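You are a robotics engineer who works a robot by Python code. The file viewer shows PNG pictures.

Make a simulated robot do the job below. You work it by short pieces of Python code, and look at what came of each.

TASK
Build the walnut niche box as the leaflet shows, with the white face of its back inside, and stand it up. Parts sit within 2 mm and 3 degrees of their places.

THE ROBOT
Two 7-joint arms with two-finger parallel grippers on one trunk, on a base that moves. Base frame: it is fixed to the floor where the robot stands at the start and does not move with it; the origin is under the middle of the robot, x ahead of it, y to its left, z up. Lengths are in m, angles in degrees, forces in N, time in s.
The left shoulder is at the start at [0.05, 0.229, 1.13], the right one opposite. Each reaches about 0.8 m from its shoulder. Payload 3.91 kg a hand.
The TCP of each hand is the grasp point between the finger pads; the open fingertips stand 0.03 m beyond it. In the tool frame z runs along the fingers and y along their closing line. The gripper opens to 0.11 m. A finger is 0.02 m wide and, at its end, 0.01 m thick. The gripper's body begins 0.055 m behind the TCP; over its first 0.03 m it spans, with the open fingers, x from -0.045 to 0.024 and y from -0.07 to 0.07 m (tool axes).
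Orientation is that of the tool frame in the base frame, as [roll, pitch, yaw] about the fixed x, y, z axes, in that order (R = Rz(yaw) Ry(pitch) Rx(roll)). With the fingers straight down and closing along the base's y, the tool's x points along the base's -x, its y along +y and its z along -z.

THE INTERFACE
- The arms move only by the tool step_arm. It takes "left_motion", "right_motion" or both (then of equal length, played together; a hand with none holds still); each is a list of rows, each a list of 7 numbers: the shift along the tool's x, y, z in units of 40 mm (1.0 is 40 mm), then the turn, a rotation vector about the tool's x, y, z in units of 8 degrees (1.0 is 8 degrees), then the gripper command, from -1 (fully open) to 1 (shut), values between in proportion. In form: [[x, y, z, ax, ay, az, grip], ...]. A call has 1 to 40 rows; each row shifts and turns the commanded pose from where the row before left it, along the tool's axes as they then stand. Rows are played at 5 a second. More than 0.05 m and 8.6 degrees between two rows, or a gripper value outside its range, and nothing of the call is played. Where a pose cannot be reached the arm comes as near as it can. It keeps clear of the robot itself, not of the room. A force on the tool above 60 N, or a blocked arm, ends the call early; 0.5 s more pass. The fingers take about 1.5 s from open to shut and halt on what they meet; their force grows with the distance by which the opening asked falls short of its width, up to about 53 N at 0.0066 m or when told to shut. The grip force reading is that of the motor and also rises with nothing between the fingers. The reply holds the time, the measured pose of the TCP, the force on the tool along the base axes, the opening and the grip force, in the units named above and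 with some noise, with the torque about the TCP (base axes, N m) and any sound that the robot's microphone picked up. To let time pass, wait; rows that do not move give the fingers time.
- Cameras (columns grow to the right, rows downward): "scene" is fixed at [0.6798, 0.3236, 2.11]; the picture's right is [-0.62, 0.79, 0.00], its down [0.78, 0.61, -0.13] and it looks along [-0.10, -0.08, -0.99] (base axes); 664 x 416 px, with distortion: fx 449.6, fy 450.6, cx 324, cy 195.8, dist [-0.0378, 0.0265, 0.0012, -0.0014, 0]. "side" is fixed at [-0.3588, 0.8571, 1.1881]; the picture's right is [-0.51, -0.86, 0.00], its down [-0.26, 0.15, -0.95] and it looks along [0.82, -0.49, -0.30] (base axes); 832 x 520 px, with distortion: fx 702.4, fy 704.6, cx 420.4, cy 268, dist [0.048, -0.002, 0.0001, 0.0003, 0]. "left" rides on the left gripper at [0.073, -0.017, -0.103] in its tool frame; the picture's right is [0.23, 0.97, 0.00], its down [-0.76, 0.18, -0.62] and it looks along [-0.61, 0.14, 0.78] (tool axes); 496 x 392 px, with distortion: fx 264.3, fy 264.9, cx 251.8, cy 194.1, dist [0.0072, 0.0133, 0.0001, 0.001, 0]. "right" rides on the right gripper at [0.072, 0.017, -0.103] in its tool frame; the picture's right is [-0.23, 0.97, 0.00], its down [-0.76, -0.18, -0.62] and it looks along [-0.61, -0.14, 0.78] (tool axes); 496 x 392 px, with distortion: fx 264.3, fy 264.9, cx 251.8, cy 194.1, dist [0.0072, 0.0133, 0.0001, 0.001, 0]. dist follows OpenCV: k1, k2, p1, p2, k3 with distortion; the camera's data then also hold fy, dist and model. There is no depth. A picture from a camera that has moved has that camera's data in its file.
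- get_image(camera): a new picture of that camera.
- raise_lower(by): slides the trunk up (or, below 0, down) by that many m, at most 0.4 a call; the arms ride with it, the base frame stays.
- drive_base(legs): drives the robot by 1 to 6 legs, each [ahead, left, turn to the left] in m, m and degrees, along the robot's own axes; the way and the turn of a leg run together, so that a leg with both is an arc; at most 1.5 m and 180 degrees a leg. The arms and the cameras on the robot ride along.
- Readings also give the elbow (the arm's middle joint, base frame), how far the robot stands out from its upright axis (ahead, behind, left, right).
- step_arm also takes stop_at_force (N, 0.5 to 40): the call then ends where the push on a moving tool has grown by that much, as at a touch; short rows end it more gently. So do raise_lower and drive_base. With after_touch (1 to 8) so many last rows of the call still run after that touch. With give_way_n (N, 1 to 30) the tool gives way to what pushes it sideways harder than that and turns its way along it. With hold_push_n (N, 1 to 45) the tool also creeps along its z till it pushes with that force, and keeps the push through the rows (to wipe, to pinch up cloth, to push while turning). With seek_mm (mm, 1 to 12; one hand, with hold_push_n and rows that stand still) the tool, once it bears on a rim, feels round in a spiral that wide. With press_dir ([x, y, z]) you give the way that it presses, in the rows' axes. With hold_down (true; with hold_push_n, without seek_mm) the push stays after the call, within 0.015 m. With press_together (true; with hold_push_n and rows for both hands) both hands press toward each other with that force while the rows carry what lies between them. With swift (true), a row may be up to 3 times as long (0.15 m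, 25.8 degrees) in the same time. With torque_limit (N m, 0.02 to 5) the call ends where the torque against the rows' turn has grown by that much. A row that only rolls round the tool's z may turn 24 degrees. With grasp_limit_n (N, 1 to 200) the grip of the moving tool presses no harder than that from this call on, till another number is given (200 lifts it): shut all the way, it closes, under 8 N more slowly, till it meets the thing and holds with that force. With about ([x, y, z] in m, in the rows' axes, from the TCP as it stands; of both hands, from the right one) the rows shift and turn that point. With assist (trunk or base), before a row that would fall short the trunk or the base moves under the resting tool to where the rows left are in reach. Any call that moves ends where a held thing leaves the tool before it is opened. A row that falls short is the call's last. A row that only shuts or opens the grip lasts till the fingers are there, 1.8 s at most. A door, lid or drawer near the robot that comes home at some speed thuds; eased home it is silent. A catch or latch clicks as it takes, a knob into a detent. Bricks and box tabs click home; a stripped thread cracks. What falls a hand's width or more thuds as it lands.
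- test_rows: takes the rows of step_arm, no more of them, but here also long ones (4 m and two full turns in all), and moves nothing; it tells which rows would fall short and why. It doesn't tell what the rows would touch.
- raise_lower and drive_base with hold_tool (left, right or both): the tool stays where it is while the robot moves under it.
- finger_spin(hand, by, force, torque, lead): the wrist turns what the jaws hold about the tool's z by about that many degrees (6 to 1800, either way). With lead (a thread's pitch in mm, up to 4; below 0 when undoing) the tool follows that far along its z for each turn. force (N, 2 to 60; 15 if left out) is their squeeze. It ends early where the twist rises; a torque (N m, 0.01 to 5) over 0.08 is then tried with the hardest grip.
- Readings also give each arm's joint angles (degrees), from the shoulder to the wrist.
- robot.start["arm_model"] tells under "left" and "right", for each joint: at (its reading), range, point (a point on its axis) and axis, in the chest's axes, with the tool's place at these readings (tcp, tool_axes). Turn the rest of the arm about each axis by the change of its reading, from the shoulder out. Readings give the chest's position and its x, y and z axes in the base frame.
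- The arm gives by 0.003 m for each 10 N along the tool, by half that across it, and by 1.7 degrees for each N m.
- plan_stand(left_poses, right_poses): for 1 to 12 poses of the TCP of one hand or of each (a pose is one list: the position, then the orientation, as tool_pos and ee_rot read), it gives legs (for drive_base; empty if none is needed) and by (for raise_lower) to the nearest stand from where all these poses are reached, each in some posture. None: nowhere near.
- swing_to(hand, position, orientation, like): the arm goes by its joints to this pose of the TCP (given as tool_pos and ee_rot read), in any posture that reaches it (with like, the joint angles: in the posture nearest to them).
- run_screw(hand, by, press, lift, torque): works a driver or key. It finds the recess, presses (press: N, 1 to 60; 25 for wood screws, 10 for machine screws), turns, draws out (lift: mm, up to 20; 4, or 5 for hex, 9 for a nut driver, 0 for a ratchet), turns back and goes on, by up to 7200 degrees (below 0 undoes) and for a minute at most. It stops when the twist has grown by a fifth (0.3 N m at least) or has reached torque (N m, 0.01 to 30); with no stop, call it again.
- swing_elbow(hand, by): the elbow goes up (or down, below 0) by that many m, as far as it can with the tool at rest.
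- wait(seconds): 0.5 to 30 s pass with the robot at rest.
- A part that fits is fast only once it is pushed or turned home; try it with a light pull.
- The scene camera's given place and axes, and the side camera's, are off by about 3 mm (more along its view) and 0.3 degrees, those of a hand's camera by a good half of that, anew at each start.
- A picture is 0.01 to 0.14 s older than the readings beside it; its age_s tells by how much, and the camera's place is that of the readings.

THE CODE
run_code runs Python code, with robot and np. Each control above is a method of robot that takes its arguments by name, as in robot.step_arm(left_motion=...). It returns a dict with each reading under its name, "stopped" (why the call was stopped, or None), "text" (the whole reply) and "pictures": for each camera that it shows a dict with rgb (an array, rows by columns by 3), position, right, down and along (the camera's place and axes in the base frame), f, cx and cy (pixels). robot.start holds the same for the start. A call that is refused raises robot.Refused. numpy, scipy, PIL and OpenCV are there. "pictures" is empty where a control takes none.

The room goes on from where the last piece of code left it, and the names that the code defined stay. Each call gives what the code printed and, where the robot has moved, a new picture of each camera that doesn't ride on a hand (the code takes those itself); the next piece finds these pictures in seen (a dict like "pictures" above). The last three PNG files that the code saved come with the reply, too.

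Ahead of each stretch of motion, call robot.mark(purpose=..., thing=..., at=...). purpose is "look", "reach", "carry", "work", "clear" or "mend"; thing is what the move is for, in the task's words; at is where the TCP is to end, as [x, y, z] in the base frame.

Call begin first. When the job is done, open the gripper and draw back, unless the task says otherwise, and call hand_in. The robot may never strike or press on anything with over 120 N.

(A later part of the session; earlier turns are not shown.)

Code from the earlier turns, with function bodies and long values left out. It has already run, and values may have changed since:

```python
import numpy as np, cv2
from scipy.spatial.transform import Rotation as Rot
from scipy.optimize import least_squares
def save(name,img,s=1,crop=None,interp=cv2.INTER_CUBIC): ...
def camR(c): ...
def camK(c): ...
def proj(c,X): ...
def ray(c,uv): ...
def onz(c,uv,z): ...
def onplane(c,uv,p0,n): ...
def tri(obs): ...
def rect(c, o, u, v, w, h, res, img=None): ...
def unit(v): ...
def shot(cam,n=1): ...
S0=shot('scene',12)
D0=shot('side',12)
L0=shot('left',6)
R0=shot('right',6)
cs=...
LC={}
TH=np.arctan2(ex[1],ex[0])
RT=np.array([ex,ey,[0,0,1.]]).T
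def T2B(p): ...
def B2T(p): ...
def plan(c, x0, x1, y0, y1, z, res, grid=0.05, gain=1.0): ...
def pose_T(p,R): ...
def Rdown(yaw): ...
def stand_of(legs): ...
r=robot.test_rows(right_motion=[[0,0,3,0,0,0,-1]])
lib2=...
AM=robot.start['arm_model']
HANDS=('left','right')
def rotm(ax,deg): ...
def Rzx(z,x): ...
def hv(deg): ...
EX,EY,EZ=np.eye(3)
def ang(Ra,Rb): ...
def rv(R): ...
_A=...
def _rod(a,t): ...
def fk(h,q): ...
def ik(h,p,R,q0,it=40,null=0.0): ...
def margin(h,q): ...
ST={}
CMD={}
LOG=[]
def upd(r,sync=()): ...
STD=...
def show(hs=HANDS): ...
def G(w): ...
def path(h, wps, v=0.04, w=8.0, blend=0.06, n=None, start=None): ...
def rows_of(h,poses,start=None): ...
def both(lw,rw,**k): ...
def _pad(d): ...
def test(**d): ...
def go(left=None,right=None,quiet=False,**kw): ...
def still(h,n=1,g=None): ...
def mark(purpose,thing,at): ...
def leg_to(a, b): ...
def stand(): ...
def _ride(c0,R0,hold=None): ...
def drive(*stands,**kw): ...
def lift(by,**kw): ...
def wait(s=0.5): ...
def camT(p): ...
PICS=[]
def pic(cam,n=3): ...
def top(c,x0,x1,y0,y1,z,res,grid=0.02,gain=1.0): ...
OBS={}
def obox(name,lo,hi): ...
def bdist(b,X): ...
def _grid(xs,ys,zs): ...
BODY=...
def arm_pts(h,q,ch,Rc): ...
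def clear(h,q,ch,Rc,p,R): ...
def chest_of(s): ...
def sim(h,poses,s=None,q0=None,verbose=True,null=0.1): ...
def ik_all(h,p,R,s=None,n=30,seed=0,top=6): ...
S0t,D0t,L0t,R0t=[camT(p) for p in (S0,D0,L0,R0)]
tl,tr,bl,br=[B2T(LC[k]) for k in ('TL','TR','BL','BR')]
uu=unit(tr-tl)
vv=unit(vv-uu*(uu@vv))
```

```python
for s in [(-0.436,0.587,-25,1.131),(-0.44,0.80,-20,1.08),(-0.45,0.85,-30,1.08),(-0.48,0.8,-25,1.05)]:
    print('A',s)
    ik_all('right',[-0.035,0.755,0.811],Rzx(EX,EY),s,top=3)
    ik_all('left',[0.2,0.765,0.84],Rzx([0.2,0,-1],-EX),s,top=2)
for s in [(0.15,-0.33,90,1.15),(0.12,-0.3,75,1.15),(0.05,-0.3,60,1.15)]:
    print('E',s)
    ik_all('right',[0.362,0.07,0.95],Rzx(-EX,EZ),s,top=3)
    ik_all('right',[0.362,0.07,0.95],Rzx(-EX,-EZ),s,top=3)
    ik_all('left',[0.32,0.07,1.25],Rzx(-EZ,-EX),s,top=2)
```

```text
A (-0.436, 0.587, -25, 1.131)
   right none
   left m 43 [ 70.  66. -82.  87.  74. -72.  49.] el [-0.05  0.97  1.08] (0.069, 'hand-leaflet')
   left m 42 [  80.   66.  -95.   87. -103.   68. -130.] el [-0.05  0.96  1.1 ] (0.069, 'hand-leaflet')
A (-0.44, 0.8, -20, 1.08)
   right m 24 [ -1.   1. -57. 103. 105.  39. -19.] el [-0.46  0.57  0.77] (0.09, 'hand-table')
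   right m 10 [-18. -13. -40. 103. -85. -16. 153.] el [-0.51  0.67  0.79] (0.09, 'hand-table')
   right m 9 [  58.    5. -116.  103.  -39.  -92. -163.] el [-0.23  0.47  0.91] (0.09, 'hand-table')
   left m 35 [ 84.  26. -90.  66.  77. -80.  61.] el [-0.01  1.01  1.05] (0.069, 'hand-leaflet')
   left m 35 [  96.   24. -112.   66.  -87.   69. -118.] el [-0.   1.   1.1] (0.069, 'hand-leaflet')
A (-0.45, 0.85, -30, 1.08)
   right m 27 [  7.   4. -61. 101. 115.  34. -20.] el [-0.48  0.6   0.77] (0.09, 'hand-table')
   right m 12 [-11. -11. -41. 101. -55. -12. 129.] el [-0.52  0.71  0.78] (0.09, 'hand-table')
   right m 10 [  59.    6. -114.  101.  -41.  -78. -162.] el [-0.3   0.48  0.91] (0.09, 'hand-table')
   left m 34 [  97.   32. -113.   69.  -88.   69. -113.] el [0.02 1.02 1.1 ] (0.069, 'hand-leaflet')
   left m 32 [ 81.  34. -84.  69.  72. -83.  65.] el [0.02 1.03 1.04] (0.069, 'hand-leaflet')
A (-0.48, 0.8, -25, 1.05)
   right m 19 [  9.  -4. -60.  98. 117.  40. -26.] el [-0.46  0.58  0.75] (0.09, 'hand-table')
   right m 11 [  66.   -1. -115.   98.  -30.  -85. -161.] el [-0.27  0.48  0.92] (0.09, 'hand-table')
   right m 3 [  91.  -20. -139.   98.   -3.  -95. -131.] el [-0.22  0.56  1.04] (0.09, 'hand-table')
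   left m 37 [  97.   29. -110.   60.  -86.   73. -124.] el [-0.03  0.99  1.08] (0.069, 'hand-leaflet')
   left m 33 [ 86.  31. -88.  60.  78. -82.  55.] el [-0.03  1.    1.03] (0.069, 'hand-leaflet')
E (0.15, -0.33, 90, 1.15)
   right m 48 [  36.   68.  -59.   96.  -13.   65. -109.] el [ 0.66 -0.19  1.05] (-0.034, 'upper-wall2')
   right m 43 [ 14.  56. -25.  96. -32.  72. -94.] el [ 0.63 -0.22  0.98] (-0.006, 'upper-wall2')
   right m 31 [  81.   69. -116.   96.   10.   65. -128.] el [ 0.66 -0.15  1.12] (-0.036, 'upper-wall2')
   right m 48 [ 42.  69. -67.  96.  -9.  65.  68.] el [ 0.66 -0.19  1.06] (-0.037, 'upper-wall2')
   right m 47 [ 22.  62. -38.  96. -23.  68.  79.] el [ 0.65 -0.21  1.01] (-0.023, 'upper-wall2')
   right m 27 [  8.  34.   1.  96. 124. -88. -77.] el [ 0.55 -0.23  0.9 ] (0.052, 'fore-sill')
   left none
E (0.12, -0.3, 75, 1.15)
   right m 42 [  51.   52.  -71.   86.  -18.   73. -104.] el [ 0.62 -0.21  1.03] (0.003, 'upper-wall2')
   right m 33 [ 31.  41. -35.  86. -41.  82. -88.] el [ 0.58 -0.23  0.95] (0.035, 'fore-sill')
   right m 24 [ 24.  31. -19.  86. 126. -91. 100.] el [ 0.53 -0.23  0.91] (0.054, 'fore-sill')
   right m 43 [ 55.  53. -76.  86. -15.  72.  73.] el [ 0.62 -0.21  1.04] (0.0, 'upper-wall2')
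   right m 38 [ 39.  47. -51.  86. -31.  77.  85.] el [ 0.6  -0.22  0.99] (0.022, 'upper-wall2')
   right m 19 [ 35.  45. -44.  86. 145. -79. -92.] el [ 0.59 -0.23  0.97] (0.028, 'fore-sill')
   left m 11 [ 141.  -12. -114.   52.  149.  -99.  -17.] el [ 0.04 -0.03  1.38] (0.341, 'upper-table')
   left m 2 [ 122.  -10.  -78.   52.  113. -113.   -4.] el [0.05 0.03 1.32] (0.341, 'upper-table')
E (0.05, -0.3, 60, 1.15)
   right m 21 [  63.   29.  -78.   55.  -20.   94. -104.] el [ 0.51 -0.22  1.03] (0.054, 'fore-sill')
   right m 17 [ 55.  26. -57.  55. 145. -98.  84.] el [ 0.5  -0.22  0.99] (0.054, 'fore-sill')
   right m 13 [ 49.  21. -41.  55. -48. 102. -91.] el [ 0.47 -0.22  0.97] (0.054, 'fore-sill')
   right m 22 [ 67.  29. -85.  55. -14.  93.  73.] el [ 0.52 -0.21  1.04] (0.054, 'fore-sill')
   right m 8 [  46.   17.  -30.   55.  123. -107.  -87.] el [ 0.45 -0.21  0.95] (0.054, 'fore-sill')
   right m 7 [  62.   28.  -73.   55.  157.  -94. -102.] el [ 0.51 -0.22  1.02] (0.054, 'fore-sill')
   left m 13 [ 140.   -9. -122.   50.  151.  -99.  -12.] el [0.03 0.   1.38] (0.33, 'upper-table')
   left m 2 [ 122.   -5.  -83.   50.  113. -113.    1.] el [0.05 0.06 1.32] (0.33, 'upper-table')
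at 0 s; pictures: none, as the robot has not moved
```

```python
lib3 = r'''
from scipy import ndimage as ndi
CAL={n:np.zeros(6) for n in ('scene','side','left','right')}
def cal(c,x=None,y=None):
    x=CAL[c['name']] if x is None else x
    if y is not None: x=x+y
    R=camR(c); d=dict(c); Rn=Rot.from_rotvec(x[3:]).as_matrix()@R
    d['position']=c['position']+R.T@x[:3]; d['right'],d['down'],d['along']=Rn; return d
def gray(c): return c['rgb']@np.array([0.3,0.55,0.15],np.float32)
def patch(c,X,u,v,half,res,img=None):
    return rect(c,np.asarray(X)-half*np.asarray(u)-half*np.asarray(v),u,v,2*half+res/2,2*half+res/2,res,img)
def find_hole(c,X,r=0.004,search=0.006,u=EX,v=EY,dbg=None):
    X=np.array(X,float); res=0.00025; g=gray(c)
    half=search+2.2*r; im=patch(c,X,u,v,half,res,g); n=im.shape[0]
    s=ndi.gaussian_filter(im,0.5*r/res)/(ndi.gaussian_filter(im,1.5*r/res)+3); a,b=np.meshgrid(np.arange(n)*res-half,np.arange(n)*res-half)
    s[np.hypot(a,b)>search]=1e9; i=np.argmin(s); X=X+a.flat[i]*u+b.flat[i]*v
    pix=np.linalg.norm(X-c['position'])/c['f']; ro=r+max(0.0012,0.9*pix)
    for k in range(4):
        half=ro+0.002; im=patch(c,X,u,v,half,res,g); n=im.shape[0]; a,b=np.meshgrid(np.arange(n)*res-half,np.arange(n)*res-half); d=np.hypot(a,b)
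        bg=np.median(im[(d>ro-0.0006)&(d<ro+0.0006)]); fg=np.percentile(im[d<r],35)
        w=np.clip((bg-0.25*(bg-fg)-im)/(0.5*(bg-fg)+1e-6),0,1)*(d<ro)
        X=X+(w*a).sum()/w.sum()*u+(w*b).sum()/w.sum()*v
    if dbg is not None: dbg.append(cv2.resize(patch(c,X,u,v,0.01,res),(120,120)))
    return X,np.sqrt(w.sum()/np.pi)*res,bg-fg
def find_dowel(c,X,search=0.012,dbg=None):
    X=np.array(X,float); res=0.0004
    for k in range(3):
        half=0.022+(search if k==0 else 0); im=patch(c,X,EX,EY,half,res); n=im.shape[0]
        a,b=np.meshgrid(np.arange(n)*res-half,np.arange(n)*res-half)
        y=(im[...,0]-im[...,2])/(im.sum(-1)/3+25); y=ndi.gaussian_filter(y-np.median(y),1.0)
        pk=np.percentile(y[np.hypot(a,b)<0.015],92); lab,m=ndi.label(y>0.4*pk)
        sc=[((lab==i+1)*np.exp(-(a*a+b*b)/0.014**2)).sum() for i in range(m)]; M=ndi.binary_fill_holes(lab==1+np.argmax(sc))
        ca,cb=a[M].mean(),b[M].mean(); C=np.cov(a[M],b[M]); ev,V=np.linalg.eigh(C); X=X+ca*EX+cb*EY
    if dbg is not None:
        o=im.copy(); o[M^ndi.binary_erosion(M)]=(255,0,0); dbg.append(cv2.resize(o,(120,120)))
    return X,np.degrees(np.arctan2(V[1,1],V[0,1]))%180,np.sqrt(12*ev[::-1])
def sheet(name,ims,n=12):
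    ims=list(ims)+[ims[0]*0]*(-len(ims)%n); save(name,np.vstack([np.hstack(ims[i:i+n]) for i in range(0,len(ims),n)]))
PTS={}; ZOF={}; OB=[]; ZT=0.803; PN={}
def addob(c,name,X,sig=0.3): OB.append((c['id'],name,proj(c,X),sig))
def ba(verbose=True,pn=(0.0003,0.0006)):
    global ZT
    names=sorted({o[1] for o in OB}); cams=list(CAL); ids=sorted({o[0] for o in OB if PICS[o[0]]['name'] in HANDS})
    x0=np.r_[np.concatenate([CAL[n] for n in cams]),ZT,np.concatenate([PTS[n] for n in names]),np.concatenate([PN.get(i,np.zeros(6)) for i in ids])]
    ni={n:i for i,n in enumerate(names)}; by={}
    for o in OB: by.setdefault(o[0],[]).append(o)
    pri={'scene':[.002,.002,.004]+[.004]*3,'side':[.002,.002,.004]+[.004]*3,'left':[.0012,.0012,.002]+[.0025]*3,'right':[.0012,.0012,.002]+[.0025]*3}
    def f(x,det=False):
        P=x[25:25+3*len(names)].reshape(-1,3); Y=x[25+3*len(names):].reshape(-1,6); out=[]; D={}
        for i,ob in by.items():
            c=PICS[i]; k=cams.index(c['name']); cc=cal(c,x[6*k:6*k+6],Y[ids.index(i)] if i in ids else None)
            e=proj(cc,P[[ni[o[1]] for o in ob]])-np.array([o[2] for o in ob]); D[i]=(e,[o[1] for o in ob])
            out.append((e/np.array([o[3] for o in ob])[:,None]).ravel())
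        if det: return D
        for k,n in enumerate(cams): out.append(x[6*k:6*k+6]/pri[n])
        out.append(np.array([(P[ni[n],2]-x[24]-ZOF[n])/0.0002 for n in names if n in ZOF]))
        out.append((Y/([pn[0]]*3+[pn[1]]*3)).ravel())
        if TOUCH: out.append((x[24]-np.array(TOUCH))/0.0005)
        return np.concatenate(out)
    s=least_squares(f,x0,x_scale=0.001,loss='soft_l1',f_scale=2.0); x=s.x
    sd=np.sqrt(np.diag(np.linalg.pinv(s.jac.T@s.jac)))
    for k,n in enumerate(cams):
        CAL[n]=x[6*k:6*k+6].copy()
        if verbose: print(n,(CAL[n][:3]*1e3).round(1),np.degrees(CAL[n][3:]).round(2),'sd',(sd[6*k:6*k+3]*1e3).round(1),np.degrees(sd[6*k+3:6*k+6]).round(2))
    ZT=x[24]
    for n in names: PTS[n]=x[25+3*ni[n]:28+3*ni[n]].copy()
    for j,i in enumerate(ids): PN[i]=x[25+3*len(names):].reshape(-1,6)[j].copy()
    if verbose:
        print('ZT %.4f +- %.4f'%(ZT,sd[24]))
        for i,(e,nn) in f(x,True).items():
            d=np.linalg.norm(e,axis=1); print(' pic',i,PICS[i]['name'],len(e),'rms %.2f'%np.sqrt((d**2).mean()),'worst',nn[d.argmax()],'%.1f'%d.max(),(PN[i][:3]*1e3).round(1) if i in PN else '')
TOUCH=[]
'''
open('/workdir/lib3.py','w').write(lib3); exec(lib3)
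sc,sd_,lc,rc=PICS[:4]
hol={'L1':(0.176,1.160),'L2':(0.1435,1.160),'L3':(0.110,1.160),'L4':(0.0765,1.151),'L5':(0.0765,1.119),'L6':(0.175,0.976),'L7':(0.131,0.976),'L8':(0.087,0.976),
     'R1':(0.277,0.253),'R2':(0.309,0.253),'R3':(0.342,0.253),'R4':(0.375,0.244),'R5':(0.375,0.212),'R6':(0.277,0.070),'R7':(0.321,0.070),'R8':(0.365,0.070)}
dow={'d1':(0.565,0.054),'d2':(0.516,0.045),'d3':(0.222,0.034),'d4':(0.118,0.160),'d5':(0.351,0.352),'d6':(0.297,0.336),'d7':(0.209,0.526),'d8':(0.120,0.518),'d9':(0.256,0.882),'d10':(0.308,0.902),'d11':(0.367,0.874),'d12':(0.558,0.70)}
dbg=[]; DANG={}
for n,p in hol.items():
    X,r_,ct=find_hole(sc,[*p,0.819],dbg=dbg); PTS[n]=X; ZOF[n]=0.016; addob(sc,n,X,0.2)
    if n[0]=='L':
        X2,r2,ct=find_hole(sd_,X,search=0.011,dbg=dbg); addob(sd_,n,X2,0.3); print(n,X,X2-X,round(r2,4))
for n,p in dow.items():
    X,a,l=find_dowel(sc,[*p,0.807],dbg=dbg); PTS[n]=X; ZOF[n]=0.004; DANG[n]=a; addob(sc,n,X,0.3); print(n,X,round(a,1),l)
for c,ns in ((sd_,['d3','d6','d7','d8','d9','d10','d11','d12']),(lc,['d6','d7','d8','d9','d10','d11']),(rc,['d4'])):
    for n in ns:
        X,a,l=find_dowel(c,PTS[n],dbg=dbg); print(c['name'],n,(X-PTS[n]).round(4),round(a,1),l)
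sheet('a.png',dbg)
```

```text
L1 [0.1758 1.1596 0.819 ] [ 0.0053 -0.0044  0.    ] 0.0036
L2 [0.1435 1.1597 0.819 ] [ 0.0044 -0.0042  0.    ] 0.0034
L3 [0.1102 1.1598 0.819 ] [ 0.0044 -0.0041  0.    ] 0.0037
L4 [0.0769 1.1509 0.819 ] [ 0.0045 -0.0041  0.    ] 0.0037
L5 [0.0765 1.1188 0.819 ] [ 0.0049 -0.004   0.    ] 0.0037
L6 [0.1751 0.9763 0.819 ] [ 0.0056 -0.0041  0.    ] 0.0037
L7 [0.131  0.9768 0.819 ] [ 0.0054 -0.004   0.    ] 0.0035
L8 [0.0869 0.9769 0.819 ] [ 0.0053 -0.004   0.    ] 0.0037
d1 [0.5657 0.0505 0.807 ] 136.3 [0.0299 0.0119]
d2 [0.516  0.0404 0.807 ] 94.9 [0.0296 0.01  ]
d3 [0.2201 0.0291 0.807 ] 28.3 [0.0283 0.011 ]
d4 [0.115  0.1562 0.807 ] 98.7 [0.0308 0.0118]
d5 [0.3495 0.3509 0.807 ] 137.5 [0.0292 0.0122]
d6 [0.2968 0.3337 0.807 ] 132.3 [0.03   0.0117]
d7 [0.2071 0.5245 0.807 ] 85.5 [0.0293 0.0121]
d8 [0.1177 0.5182 0.807 ] 14.0 [0.0299 0.0122]
d9 [0.2538 0.8841 0.807 ] 35.9 [0.0287 0.0115]
d10 [0.3072 0.9056 0.807 ] 59.5 [0.03   0.0115]
d11 [0.3658 0.8764 0.807 ] 30.1 [0.0306 0.0109]
d12 [0.5591 0.7012 0.807 ] 0.6 [0.0305 0.0123]
side d3 [ 0.0061 -0.0028  0.    ] 44.3 [0.0259 0.0207]
side d6 [ 0.0044 -0.002   0.    ] 127.3 [0.0424 0.0102]
side d7 [0.0029 0.0003 0.    ] 94.8 [0.0341 0.012 ]
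side d8 [0.0018 0.0005 0.    ] 10.3 [0.0278 0.017 ]
side d9 [0.002 0.    0.   ] 36.5 [0.0285 0.0155]
side d10 [ 0.0021 -0.0011  0.    ] 63.4 [0.0283 0.0169]
side d11 [ 0.0018 -0.0009  0.    ] 23.3 [0.0281 0.0168]
side d12 [ 0.0014 -0.0017  0.    ] 168.6 [0.0294 0.0141]
left d6 [-0.0042 -0.0013  0.    ] 133.8 [0.0302 0.01  ]
left d7 [-0.0033 -0.0011  0.    ] 84.4 [0.0276 0.0099]
left d8 [-0.0031 -0.002   0.    ] 14.7 [0.0291 0.01  ]
left d9 [-0.0028 -0.0051  0.    ] 36.6 [0.0322 0.0087]
left d10 [-0.0042 -0.0063  0.    ] 57.1 [0.0318 0.0077]
left d11 [-0.0053 -0.0058  0.    ] 32.5 [0.0327 0.008 ]
right d4 [-0.0112 -0.0009  0.    ] 99.3 [0.0281 0.0094]
at 0 s; pictures: a.png
```

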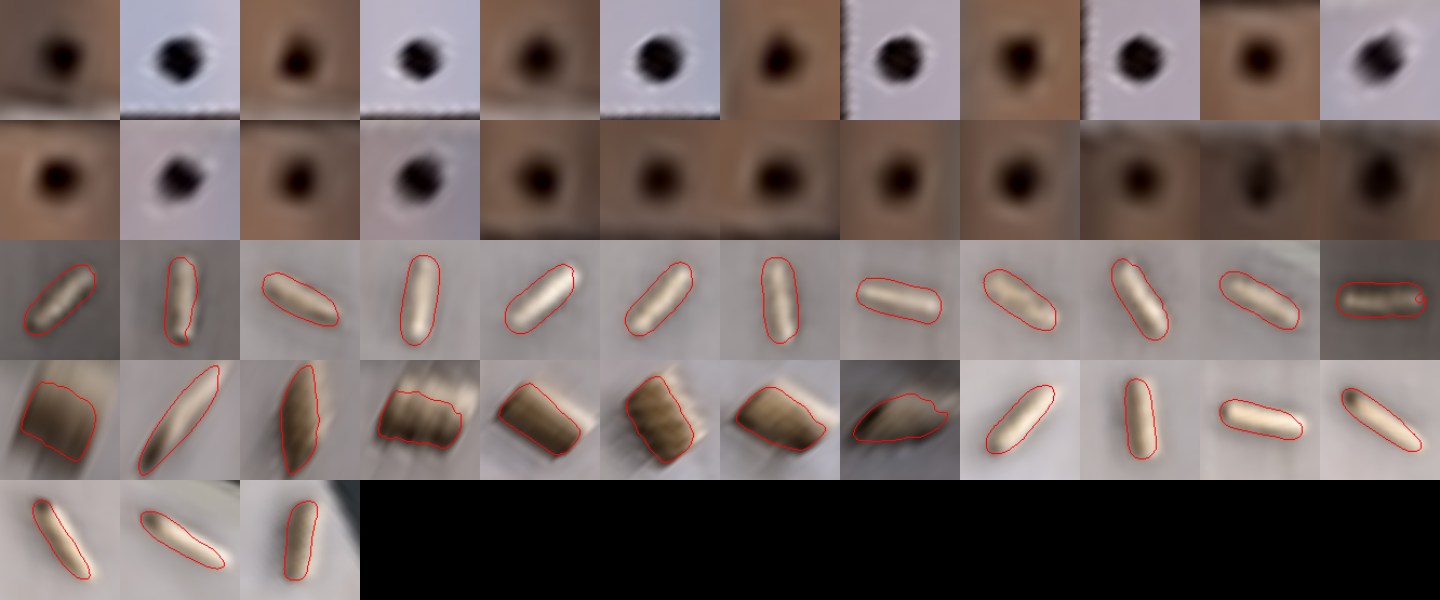

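```python
for c,ns,sg in ((sd_,['d6','d7','d8','d9','d10','d11'],1.2),(lc,['d6','d7','d8','d9','d10','d11'],0.6),(rc,['d4'],0.6)):
    for n in ns:
        X,a,l=find_dowel(c,PTS[n]); addob(c,n,X,sg)
def edge_line(c,a,b,half=3.0,lo=0.1,hi=0.9,img=None,sign=0):
    # subpixel edge points along the projected segment a-b; returns pixel points
    g=gray(c) if img is None else img
    L=np.linalg.norm(proj(c,b)-proj(c,a)); f=np.linspace(lo,hi,max(6,int(L*(hi-lo))))[:,None]
    X=np.asarray(a)+f*(np.asarray(b)-np.asarray(a)); p=proj(c,X); t=proj(c,X+1e-4*unit(np.asarray(b)-np.asarray(a)))-p; t/=np.linalg.norm(t,axis=1)[:,None]; n=np.c_[-t[:,1],t[:,0]]
    s=np.arange(-half-1,half+1.01,0.1); m=(p[:,None]+s[None,:,None]*n[:,None]).astype(np.float32)
    pr=cv2.remap(g,m[...,0],m[...,1],cv2.INTER_CUBIC); d=np.gradient(ndi.gaussian_filter(pr,(1.5,4)),axis=1)[:,10:-10]; s=s[10:-10]
    if sign==0: sign=np.sign(d.mean(0)[np.abs(d.mean(0)).argmax()])
    d=d*sign; i=d.argmax(1); ok=(i>0)&(i<len(s)-1)&(p[:,0]>2)&(p[:,1]>2)&(p[:,0]<g.shape[1]-3)&(p[:,1]<g.shape[0]-3)
    return (p+s[i][:,None]*n)[ok]
def line_on(c,pix,z):
    P=onz(c,pix,z)[:,:2]; w=np.ones(len(P))
    for k in range(6):
        m=(P*w[:,None]).sum(0)/w.sum(); ev,V=np.linalg.eigh(((P-m)*w[:,None]).T@(P-m)); r=(P-m)@V[:,0]; w=1/(1+(r/(2*np.median(np.abs(r))+1e-5))**2)
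    return m,V[:,1]
def cross2(l1,l2):
    t=np.linalg.solve(np.array([l1[1],-l2[1]]).T,l2[0]-l1[0]); return l1[0]+t[0]*l1[1]
def quad(c,C,z,half=3.0,**k):
    C=np.array([[p[0],p[1],z] for p in C])
    for it in range(2):
        ls=[line_on(c,edge_line(c,C[i],C[(i+1)%4],half if it==0 else 1.5,**k),z) for i in range(4)]
        C=np.array([[*cross2(ls[i-1],ls[i]),z] for i in range(4)])
    return C
Wc=quad(sc,[(0.027,0.480),(0.034,0.201),(0.212,0.206),(0.205,0.484)],0.82); print(Wc,np.linalg.norm(Wc-np.roll(Wc,1,0),axis=1))
for i in range(4): PTS['W%d'%i]=Wc[i]; addob(sc,'W%d'%i,Wc[i],0.3)
Ws=quad(sd_,Wc+[0.005,-0.004,0],0.82,half=3); print(Ws-Wc)
for i in range(4): addob(sd_,'W%d'%i,Ws[i],0.6)
for c,n,uv in ((lc,'W0',(229.8,91.8)),(lc,'W3',(253.2,178.8)),(lc,'W1',(77,126.3)),(rc,'W1',(343,176.5)),(rc,'TC',(233.5,213)),(sc,'TC',(156.5,105)),(sd_,'TC',(662,233))):
    OB.append((c['id'],n,np.array(uv),0.8))
PTS['TC']=np.array([0,0,0.803]); ZOF['TC']=0
for k,(a,b) in cs.items():
    PTS['lf'+k]=B2T(LC[k]); OB.append((0,'lf'+k,np.array(a),0.7)); OB.append((1,'lf'+k,np.array(b),0.7))
ba()
for n in PTS:
    if n[0] in 'WTl' or n in('R6','d3','d8'): print(n,PTS[n])
```

```text
[[0.029  0.4787 0.82  ]
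 [0.0355 0.2032 0.82  ]
 [0.2111 0.208  0.82  ]
 [0.2046 0.4826 0.82  ]] [0.1756 0.2756 0.1756 0.2747]
[[ 0.0037  0.0007  0.    ]
 [ 0.0049 -0.001   0.    ]
 [ 0.005  -0.0034  0.    ]
 [ 0.0049 -0.0008  0.    ]]
scene [-0.4 -0.7  5. ] [ 0.01  0.05 -0.19] sd [1.8 1.9 3.1] [0.1  0.09 0.1 ]
side [ 0.3  2.3 -4.4] [ 0.12 -0.15  0.12] sd [1.8 2.  3.5] [0.1  0.09 0.12]
left [-0.1 -0.1 -0.5] [-0.   -0.01 -0.05] sd [1.1 1.1 1.7] [0.12 0.11 0.11]
right [ 0.5  1.2 -0.5] [ 0.14 -0.07 -0.03] sd [1.1 1.2 1.9] [0.14 0.14 0.14]
ZT 0.7992 +- 0.0020
 pic 0 scene 37 rms 0.22 worst lfTR 0.7 
 pic 1 side 23 rms 0.57 worst d9 1.4 
 pic 2 left 9 rms 0.40 worst W0 1.0 [-0. -0. -0.]
 pic 3 right 3 rms 0.46 worst W1 0.6 [ 0.   0.1 -0. ]
R6 [0.2742 0.0684 0.8152]
d3 [0.2176 0.0274 0.8032]
d8 [0.1167 0.5164 0.8032]
W0 [0.0287 0.4777 0.8162]
W1 [0.0339 0.2027 0.8166]
W2 [0.2094 0.2066 0.8167]
W3 [0.2042 0.4811 0.8161]
TC [-0.0039 -0.001   0.7992]
lfTL [0.4118 0.8278 1.0635]
lfTR [0.4657 0.411  1.0631]
lfBL [0.2597 0.8119 0.806 ]
lfBR [0.3144 0.3961 0.8031]
at 0 s; pictures: none, as the robot has not moved
```

```python
scc=cal(sc)
def rect_pose(C):
    c=C.mean(0); l=unit((C[0]-C[1])+(C[3]-C[2])); b=unit((C[3]-C[0])+(C[2]-C[1]))
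    psi=np.degrees(np.arctan2(-l[0],l[1]))*0.75+0.25*np.degrees(np.arctan2(b[1],b[0]))
    return c,psi,(np.linalg.norm(C[0]-C[1])+np.linalg.norm(C[3]-C[2]))/2,(np.linalg.norm(C[3]-C[0])+np.linalg.norm(C[2]-C[1]))/2
Cb=quad(scc,[(0.034,0.875),(0.069,0.615),(0.208,0.633),(0.173,0.893)],ZT+0.016,half=1.5); print(Cb,rect_pose(Cb))
for ya,yb in ((0.05,0.45),(0.5,0.9),(0.95,1.35)):
    print('edge',line_on(scc,edge_line(scc,np.array([0,ya,ZT]),np.array([0,yb,ZT]),3),ZT))
print('end',line_on(scc,edge_line(scc,np.array([0.02,0,ZT]),np.array([0.6,0,ZT]),3),ZT))
c0,psi0,_,_=rect_pose(Cb)
def push_pose(c,psi,gap=0.,z=0.035):
    b=hv(psi); l=hv(psi+90); p=c+0.06*l+(0.08+gap)*b; p[2]=ZT+z
    return (p,Rzx(-EZ,-b),G(0.10))
psi1=37; Rr=(c0[0]-0.026)/(np.sin(np.radians(psi1))-np.sin(np.radians(psi0))); icr=c0-Rr*hv(psi0+90); print(Rr,icr)
arc=[push_pose(icr+Rr*hv(a+90),a) for a in np.linspace(psi0,psi1,12)]
c1=icr+Rr*hv(psi1+90); print(c1,arc[0][0],arc[-1][0])
look=(np.array([0.12,0.76,0.97]),Rzx(-EZ,-hv(-3)),G(0.10))
p1=path('left',[look]); pre=push_pose(c0,psi0,0.01)
p2=path('left',[push_pose(c0,psi0,0.012,0.075),pre],start=look)
sim('left',p1+p2+arc); test(left=p1+p2+arc)
l1=hv(psi1+90); gp=c1+(0.131-0.018)*l1; gp[2]=ZT+0.008
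print(gp)
for sx in (1,-1): ik_all('left',gp,Rzx(-l1,sx*hv(psi1)))
```

```text
[[0.0327 0.8762 0.8152]
 [0.0765 0.6137 0.8152]
 [0.2105 0.6307 0.8152]
 [0.176  0.8944 0.8152]] (array([0.1239, 0.7538, 0.8152]), np.float64(8.156700759062591), np.float64(0.2660253698405076), np.float64(0.13977541859790188))
edge (array([-0.0033,  0.2522]), array([0.007, 1.   ]))
edge (array([0.0006, 0.6909]), array([0.0114, 0.9999]))
edge (array([0.0051, 1.1439]), array([0.0131, 0.9999]))
end (array([ 0.319 , -0.0055]), array([-1.    ,  0.0073]))
0.21293405616673228 [0.1541 0.543  0.8152]
[0.026  0.713  0.8152] [0.1946 0.8245 0.8342] [0.0538 0.8091 0.8342]
 sim left 28 err 0.0000 margin 15 clear (0.044, 'hand-leaflet', 15) q [  71.   85.  -90.  114. -100.   73.  -87.] el [-0.12  1.03  1.12]
test(28 rows): every row is in reach
[-0.042   0.8033  0.8072]
   left m 37 [  -8.   86.  -73.  107.   65.   72. -104.] el [-0.16  1.05  1.09] (0.024, 'hand-table')
   left m 37 [   5.   86.  -86.  107. -115.  -73.   75.] el [-0.16  1.05  1.09] (0.024, 'hand-table')
   left m 24 [-35.   1.  44. 107. -63.  70.  -9.] el [-0.44  0.86  0.87] (0.024, 'hand-table')
   left m 12 [ 146.   95.  135.  107. -117.  -70.   77.] el [-0.17  1.06  1.09] (0.024, 'hand-table')
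   left m 10 [-56.  34.  19. 107. -11.  45. -47.] el [-0.4   1.02  0.97] (0.024, 'hand-table')
   left m 6 [-53.  28.  23. 107. 158. -47. 142.] el [-0.41  1.    0.96] (0.024, 'hand-table')
   left m 37 [ -9.  86. -72. 107.  65.  72.  76.] el [-0.16  1.05  1.09] (0.039, 'hand-table')
   left m 37 [ -29.   85.  -51.  107. -117.  -71. -103.] el [-0.17  1.06  1.09] (0.039, 'hand-table')
   left m 18 [-48.  18.  30. 107. 140. -53. -24.] el [-0.43  0.95  0.92] (0.039, 'hand-table')
   left m 15 [-24.  -8.  56. 107. 105. -84.  -3.] el [-0.41  0.8   0.84] (0.039, 'hand-table')
   left m 13 [ 147.   95.  134.  107. -117.  -70. -103.] el [-0.17  1.06  1.09] (0.039, 'hand-table')
   left m 7 [-59.  43.  14. 107.   4.  45. 120.] el [-0.37  1.05  1.  ] (0.039, 'hand-table')
at 0 s; pictures: scene, side
```

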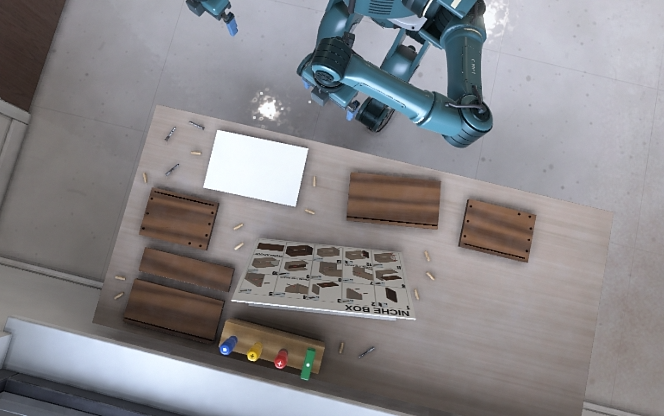

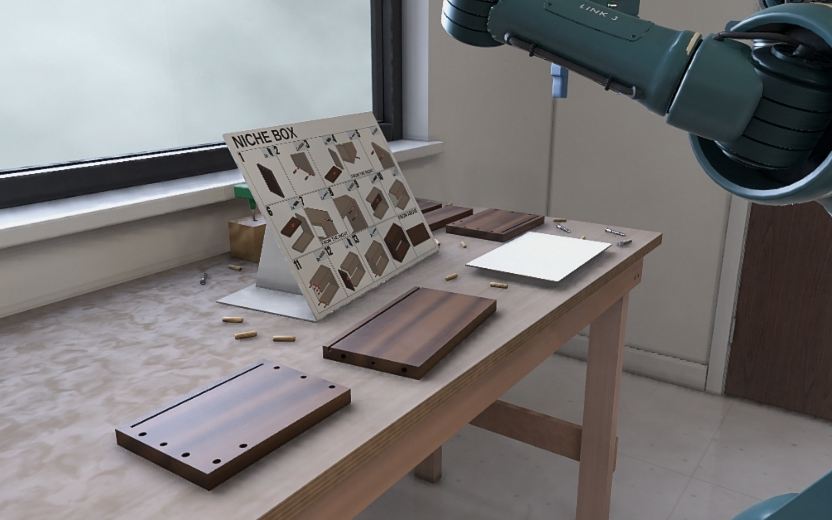

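```python
obox('table',[0,-0.005,0.69],[0.656,1.4,0.80])
mark('reach','bottom board',pre[0])
go(left=p1)
a=pic('left'); save('a.png',a['rgb'],2.5)
print((a['tR'].T@(a['position']-a['tp'])), (lc['tR'].T@(lc['position']-lc['tp'])))
print(rv((camR(a)@a['tR'])@(camR(lc)@lc['tR']).T))
```

```text
t 2.5 stopped None chest [-0.4368  0.588   1.1306] head -24.9 {"left joints allow a turn about the tool's z of": [40.0, -300.0]}
  left p [0.1195 0.7607 0.9704] z [-0.002 -0.005 -1.   ] x [-0.999  0.054  0.002] err mm [-0.5  0.7  0.4] deg [-0.3  0.1 -0.1]
     F [-0.2 -0.7  0.1] M [-0.    0.01  0.01] w 0.104 gf 0.0 q [ 100.   73.  -96.  102.  -86.   92. -129.] el [-0.073  0.991  1.147]
[ 0.0725 -0.0164 -0.1029] [ 0.0719 -0.0158 -0.1036]
[ 0.0672 -0.0758 -0.097 ]
at 2 s; pictures: scene, side, a.png
```

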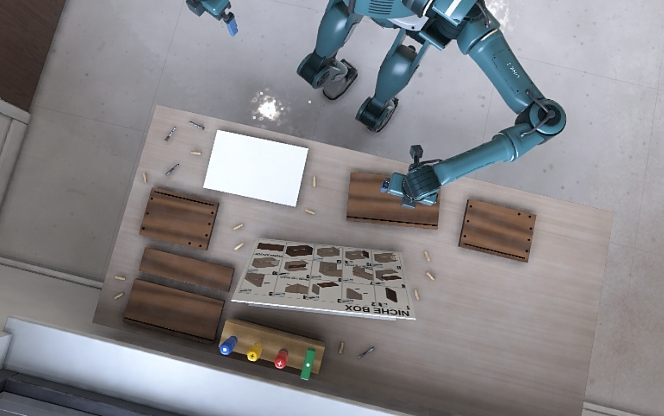

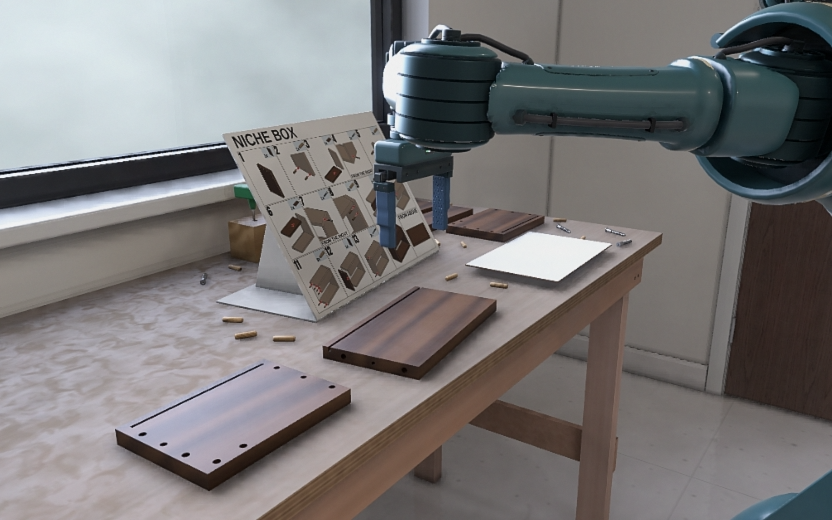

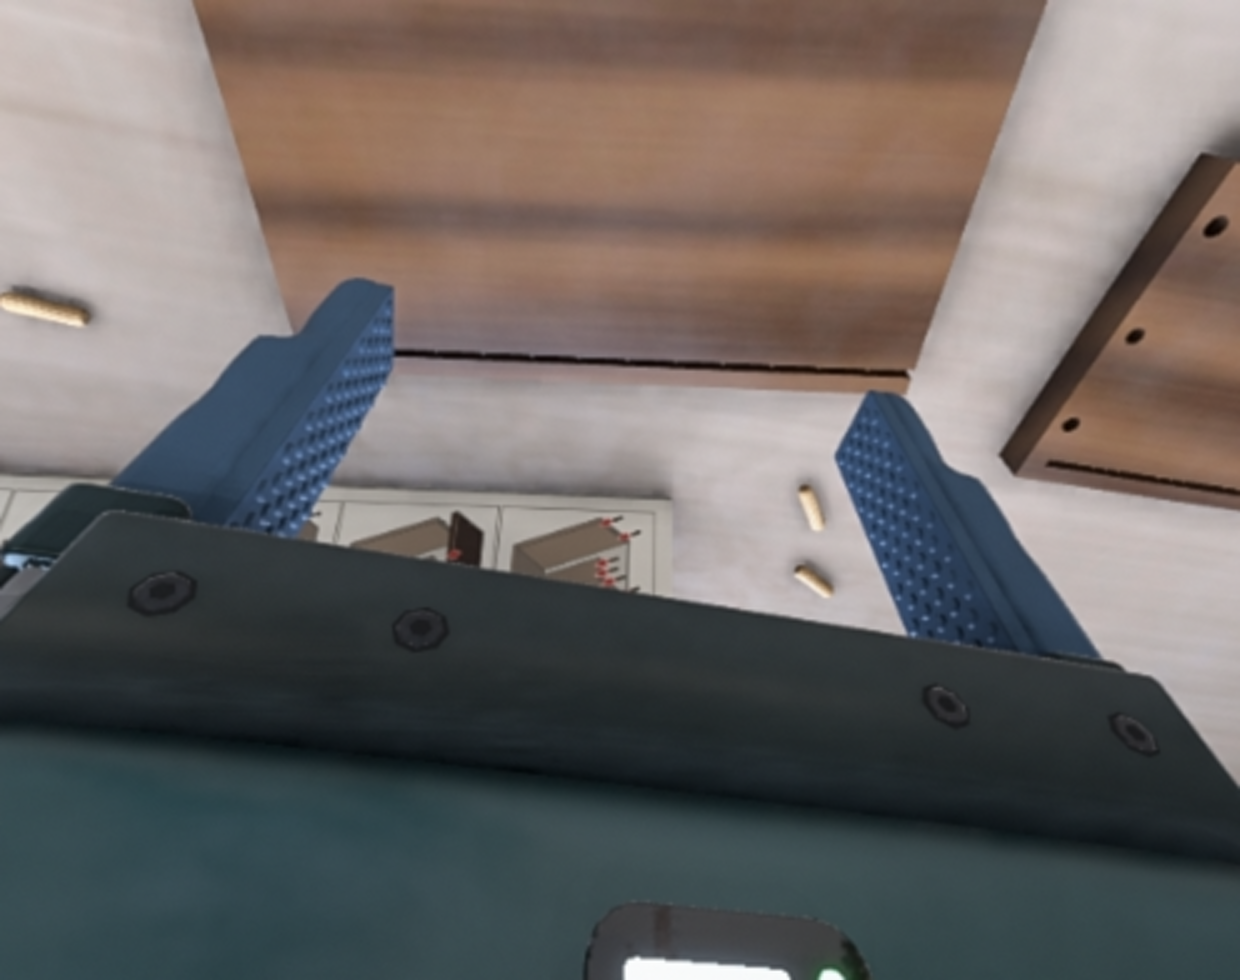

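```python
ac=cal(a); dbg=[]
for n in ('L6','L7','L8'):
    X,r_,_=find_hole(ac,PTS[n],dbg=dbg); addob(ac,n,X,0.4); print(n,X-PTS[n],r_)
for n in ('d8','d9','d10'):
    X,an,l=find_dowel(ac,PTS[n],dbg=dbg); addob(ac,n,X,0.6); print(n,X-PTS[n],an,l)
OB.append((a['id'],'lfBL',np.array([268.3,200.0]),0.8))
ba(pn=(0.0001,0.0002)); sheet('a.png',dbg)
ac=cal(a); z=ZT+0.016
for A,B in (([0.174,0.893,z],[0.200,0.70,z]),([0.075,0.88,z],[0.165,0.892,z]),([0.075,0.615,z],[0.165,0.627,z])):
    m,d=line_on(ac,edge_line(ac,np.array(A),np.array(B),4),z); print(m,d,np.degrees(np.arctan2(d[1],d[0]))%90,(m-[0.1225,0.7535])@hv(7.5)[:2],(m-[0.1225,0.7535])@hv(97.5)[:2])
save('b.png',top(ac,0.04,0.26,0.58,1.02,z,0.0003))
```

```text
L6 [0.0009 0.0025 0.    ] 0.003645121
L7 [0.0007 0.0024 0.    ] 0.0034544126
L8 [0.0002 0.0028 0.    ] 0.0036643078
d8 [0.0101 0.0353 0.    ] 90.58175011585983 [0.0322 0.0081]
d9 [-0.0007  0.0005  0.    ] 38.08329716486972 [0.0313 0.008 ]
d10 [-0.0003  0.0004  0.    ] 56.76462120247945 [0.0313 0.0072]
scene [-0.2 -0.2 -5.9] [ 0.05 -0.07 -0.06] sd [1.8 1.9 3.4] [0.11 0.08 0.1 ]
side [ -0.1   6.8 -20. ] [ 0.13 -0.03  0.14] sd [1.6 2.9 4.1] [0.11 0.1  0.12]
left [ 1.  -1.1 -5. ] [-0.05  0.01  0.01] sd [1.1 1.1 2.4] [0.11 0.1  0.1 ]
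right [-0.3  0.5 -0. ] [ 0.06  0.03 -0.01] sd [1.1 1.1 1.9] [0.13 0.13 0.14]
ZT 0.7949 +- 0.0026
 pic 0 scene 37 rms 1.23 worst d8 6.8 
 pic 1 side 23 rms 2.32 worst d8 10.5 
 pic 2 left 9 rms 3.97 worst d8 11.7 [0. 0. 0.]
 pic 3 right 3 rms 0.57 worst W1 0.8 [-0.  0. -0.]
 pic 4 left 7 rms 4.36 worst d8 11.2 [-0. -0. -0.]
[0.1852 0.8214] [-0.1315  0.9913] 7.5584254058676805 0.07100962251125188 0.05912018564449597
[0.128 0.89 ] [-0.9775 -0.2109] 12.176868043494835 0.023276198016150124 0.13459464067837476
Traceback (most recent call last):
  File "code14", line 11, in <module>
    m,d=line_on(ac,edge_line(ac,np.array(A),np.array(B),4),z); print(m,d,np.degrees(np.arctan2(d[1],d[0]))%90,(m-[0.1225,0.7535])@hv(7.5)[:2],(m-[0.1225,0.7535])@hv(97.5)[:2])
        ~~~~~~~^^^^^^^^^^^^^^^^^^^^^^^^^^^^^^^^^^^^^^^^^^^^^^
  File "code11", line 16, in line_on
    P=onz(c,pix,z)[:,:2]; w=np.ones(len(P))
      ~~~^^^^^^^^^
cv2.error: OpenCV(4.12.0) /io/opencv/modules/calib3d/src/undistort.dispatch.cpp:347: error: (-215:Assertion failed) CV_IS_MAT(_src) && CV_IS_MAT(_dst) && (_src->rows == 1 || _src->cols == 1) && (_dst->rows == 1 || _dst->cols == 1) && _src->cols + _src->rows - 1 == _dst->rows + _dst->cols - 1 && (CV_MAT_TYPE(_src->type) == CV_32FC2 || CV_MAT_TYPE(_src->type) == CV_64FC2) && (CV_MAT_TYPE(_dst->type) == CV_32FC2 || CV_MAT_TYPE(_dst->type) == CV_64FC2) in function 'cvUndistortPointsInternal'
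at 2 s; pictures: a.png
```

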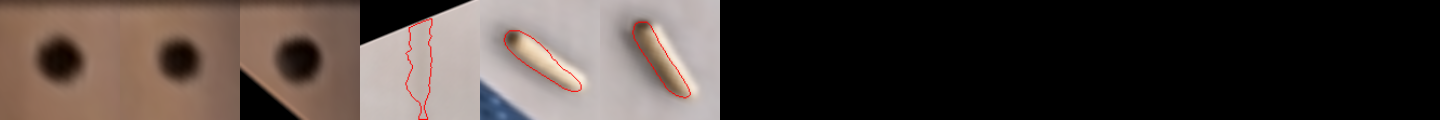

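```python
OB[:]=[o for o in OB if not (o[0]==a['id'] and o[1]=='d8')]
ba(False,pn=(0.0001,0.0002)); ac=cal(a)
X,an,l=find_dowel(ac,PTS['d7']); addob(ac,'d7',X,0.6); print(X-PTS['d7'])
ba(pn=(0.0001,0.0002))
ac=cal(a); z=ZT+0.016
for A,B in (([0.174,0.893,z],[0.200,0.70,z]),([0.075,0.88,z],[0.165,0.892,z]),([0.10,0.62,z],[0.19,0.631,z])):
  try:
    m,d=line_on(ac,edge_line(ac,np.array(A),np.array(B),5),z); print(m,d,np.degrees(np.arctan2(d[1],d[0]))%90,(m-[0.1225,0.7535])@hv(7.5)[:2],(m-[0.1225,0.7535])@hv(97.5)[:2])
  except Exception as e: print('x')
save('b.png',top(ac,0.04,0.26,0.58,1.02,z,0.0003))
```

```text
[-0.0008 -0.0001  0.    ]
scene [-0.6 -0.9  4.5] [-0.04 -0.   -0.21] sd [1.8 1.9 2.6] [0.1  0.08 0.09]
side [ 0.2  1.8 -4.6] [ 0.08 -0.19  0.09] sd [1.6 1.8 2.6] [0.09 0.09 0.11]
left [-0.5 -0.7 -1. ] [ 0.05 -0.09  0.04] sd [1.  1.  1.6] [0.1  0.09 0.09]
right [ 0.7  1.2 -0.9] [ 0.14 -0.1  -0.03] sd [1.2 1.2 2. ] [0.14 0.14 0.14]
ZT 0.8010 +- 0.0017
 pic 0 scene 37 rms 0.35 worst lfBL 1.7 
 pic 1 side 23 rms 0.60 worst d9 1.6 
 pic 2 left 9 rms 0.52 worst W0 1.1 [ 0.  0. -0.]
 pic 3 right 3 rms 0.48 worst d4 0.6 [ 0.  0. -0.]
 pic 4 left 7 rms 0.46 worst lfBL 0.9 [-0. -0.  0.]
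[0.1834 0.8222] [-0.1316  0.9913] 7.561151708029087 0.06937639013234011 0.06014499295663646
[0.1187 0.8873] [-0.9919 -0.1271] 7.302217651005009 0.013676832973523954 0.13313851335547416
[0.145  0.6232] [-0.9921 -0.1257] 7.222551861852821 0.00534223275752668 -0.1321560843494569
at 2 s; pictures: b.png
```

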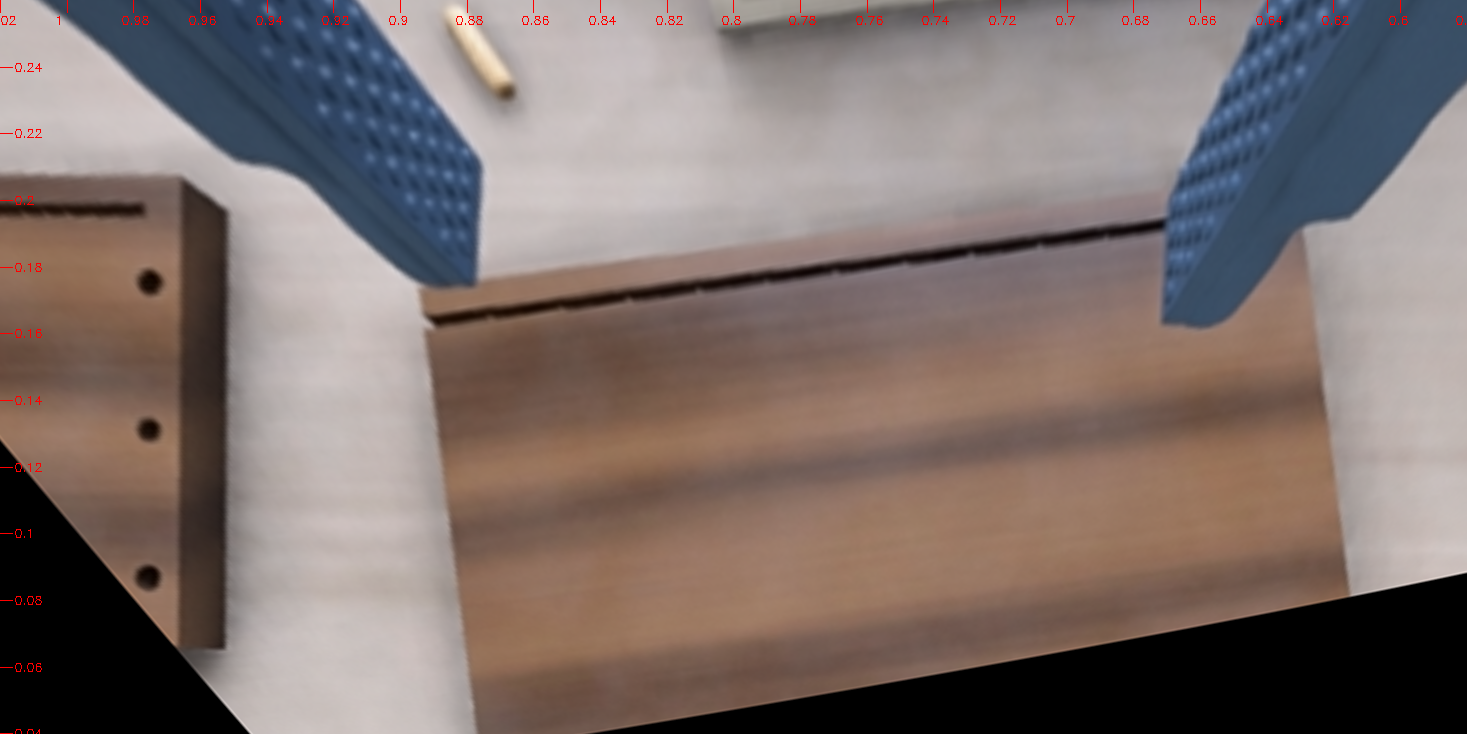

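```python
c0=np.array([0.1218,0.7539,ZT+0.016]); psi0=7.5
Rr=(c0[0]-0.027)/(np.sin(np.radians(psi1))-np.sin(np.radians(psi0))); icr=c0-Rr*hv(psi0+90)
angs=np.linspace(psi0,psi1,13); arc=[push_pose(icr+Rr*hv(x+90),x) for x in angs]
pre=push_pose(c0,psi0,0.008)
p2=path('left',[push_pose(c0,psi0,0.010,0.075),pre],v=0.03)
mark('reach','bottom board',pre[0]); go(left=p2)
mark('work','bottom board',arc[-1][0]); go(left=arc[:10])
s=pic('scene'); save('a.png',top(cal(s),-0.12,0.28,0.5,1.0,ZT+0.016,0.0005))
```

```text
t 4.5 stopped None chest [-0.4341  0.5865  1.1306] head -24.9 {"left joints allow a turn about the tool's z of": [30.0, -310.0]}
  left p [0.202  0.8277 0.836 ] z [-0.003 -0.004 -1.   ] x [-0.992 -0.126  0.003] err mm [0.8 2.9 0. ] deg [-0.2  0.2 -0.3]
     F [-0.4 -0.  -0.1] M [0.01 0.06 0.03] w 0.1001 gf 0.0 q [  85.   67. -102.   74.  -87.   73. -140.] el [-0.049  0.965  1.112]
t 6.9 stopped None chest [-0.4343  0.5865  1.1306] head -24.9 {"left joints allow a turn about the tool's z of": [70.0, -270.0]}
  left p [0.0885 0.8221 0.8366] z [ 0.004 -0.004 -1.   ] x [-0.87  -0.493 -0.002] err mm [0.  1.1 0.6] deg [-0.2 -0.2 -0.1]
     F [2.1 0.2 1.2] M [-0.03 -0.07  0.14] w 0.1001 gf 0.0 q [  83.   83. -102.  106.  -96.   72. -101.] el [-0.114  1.026  1.121]
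at 7 s; pictures: scene, side, a.png
```

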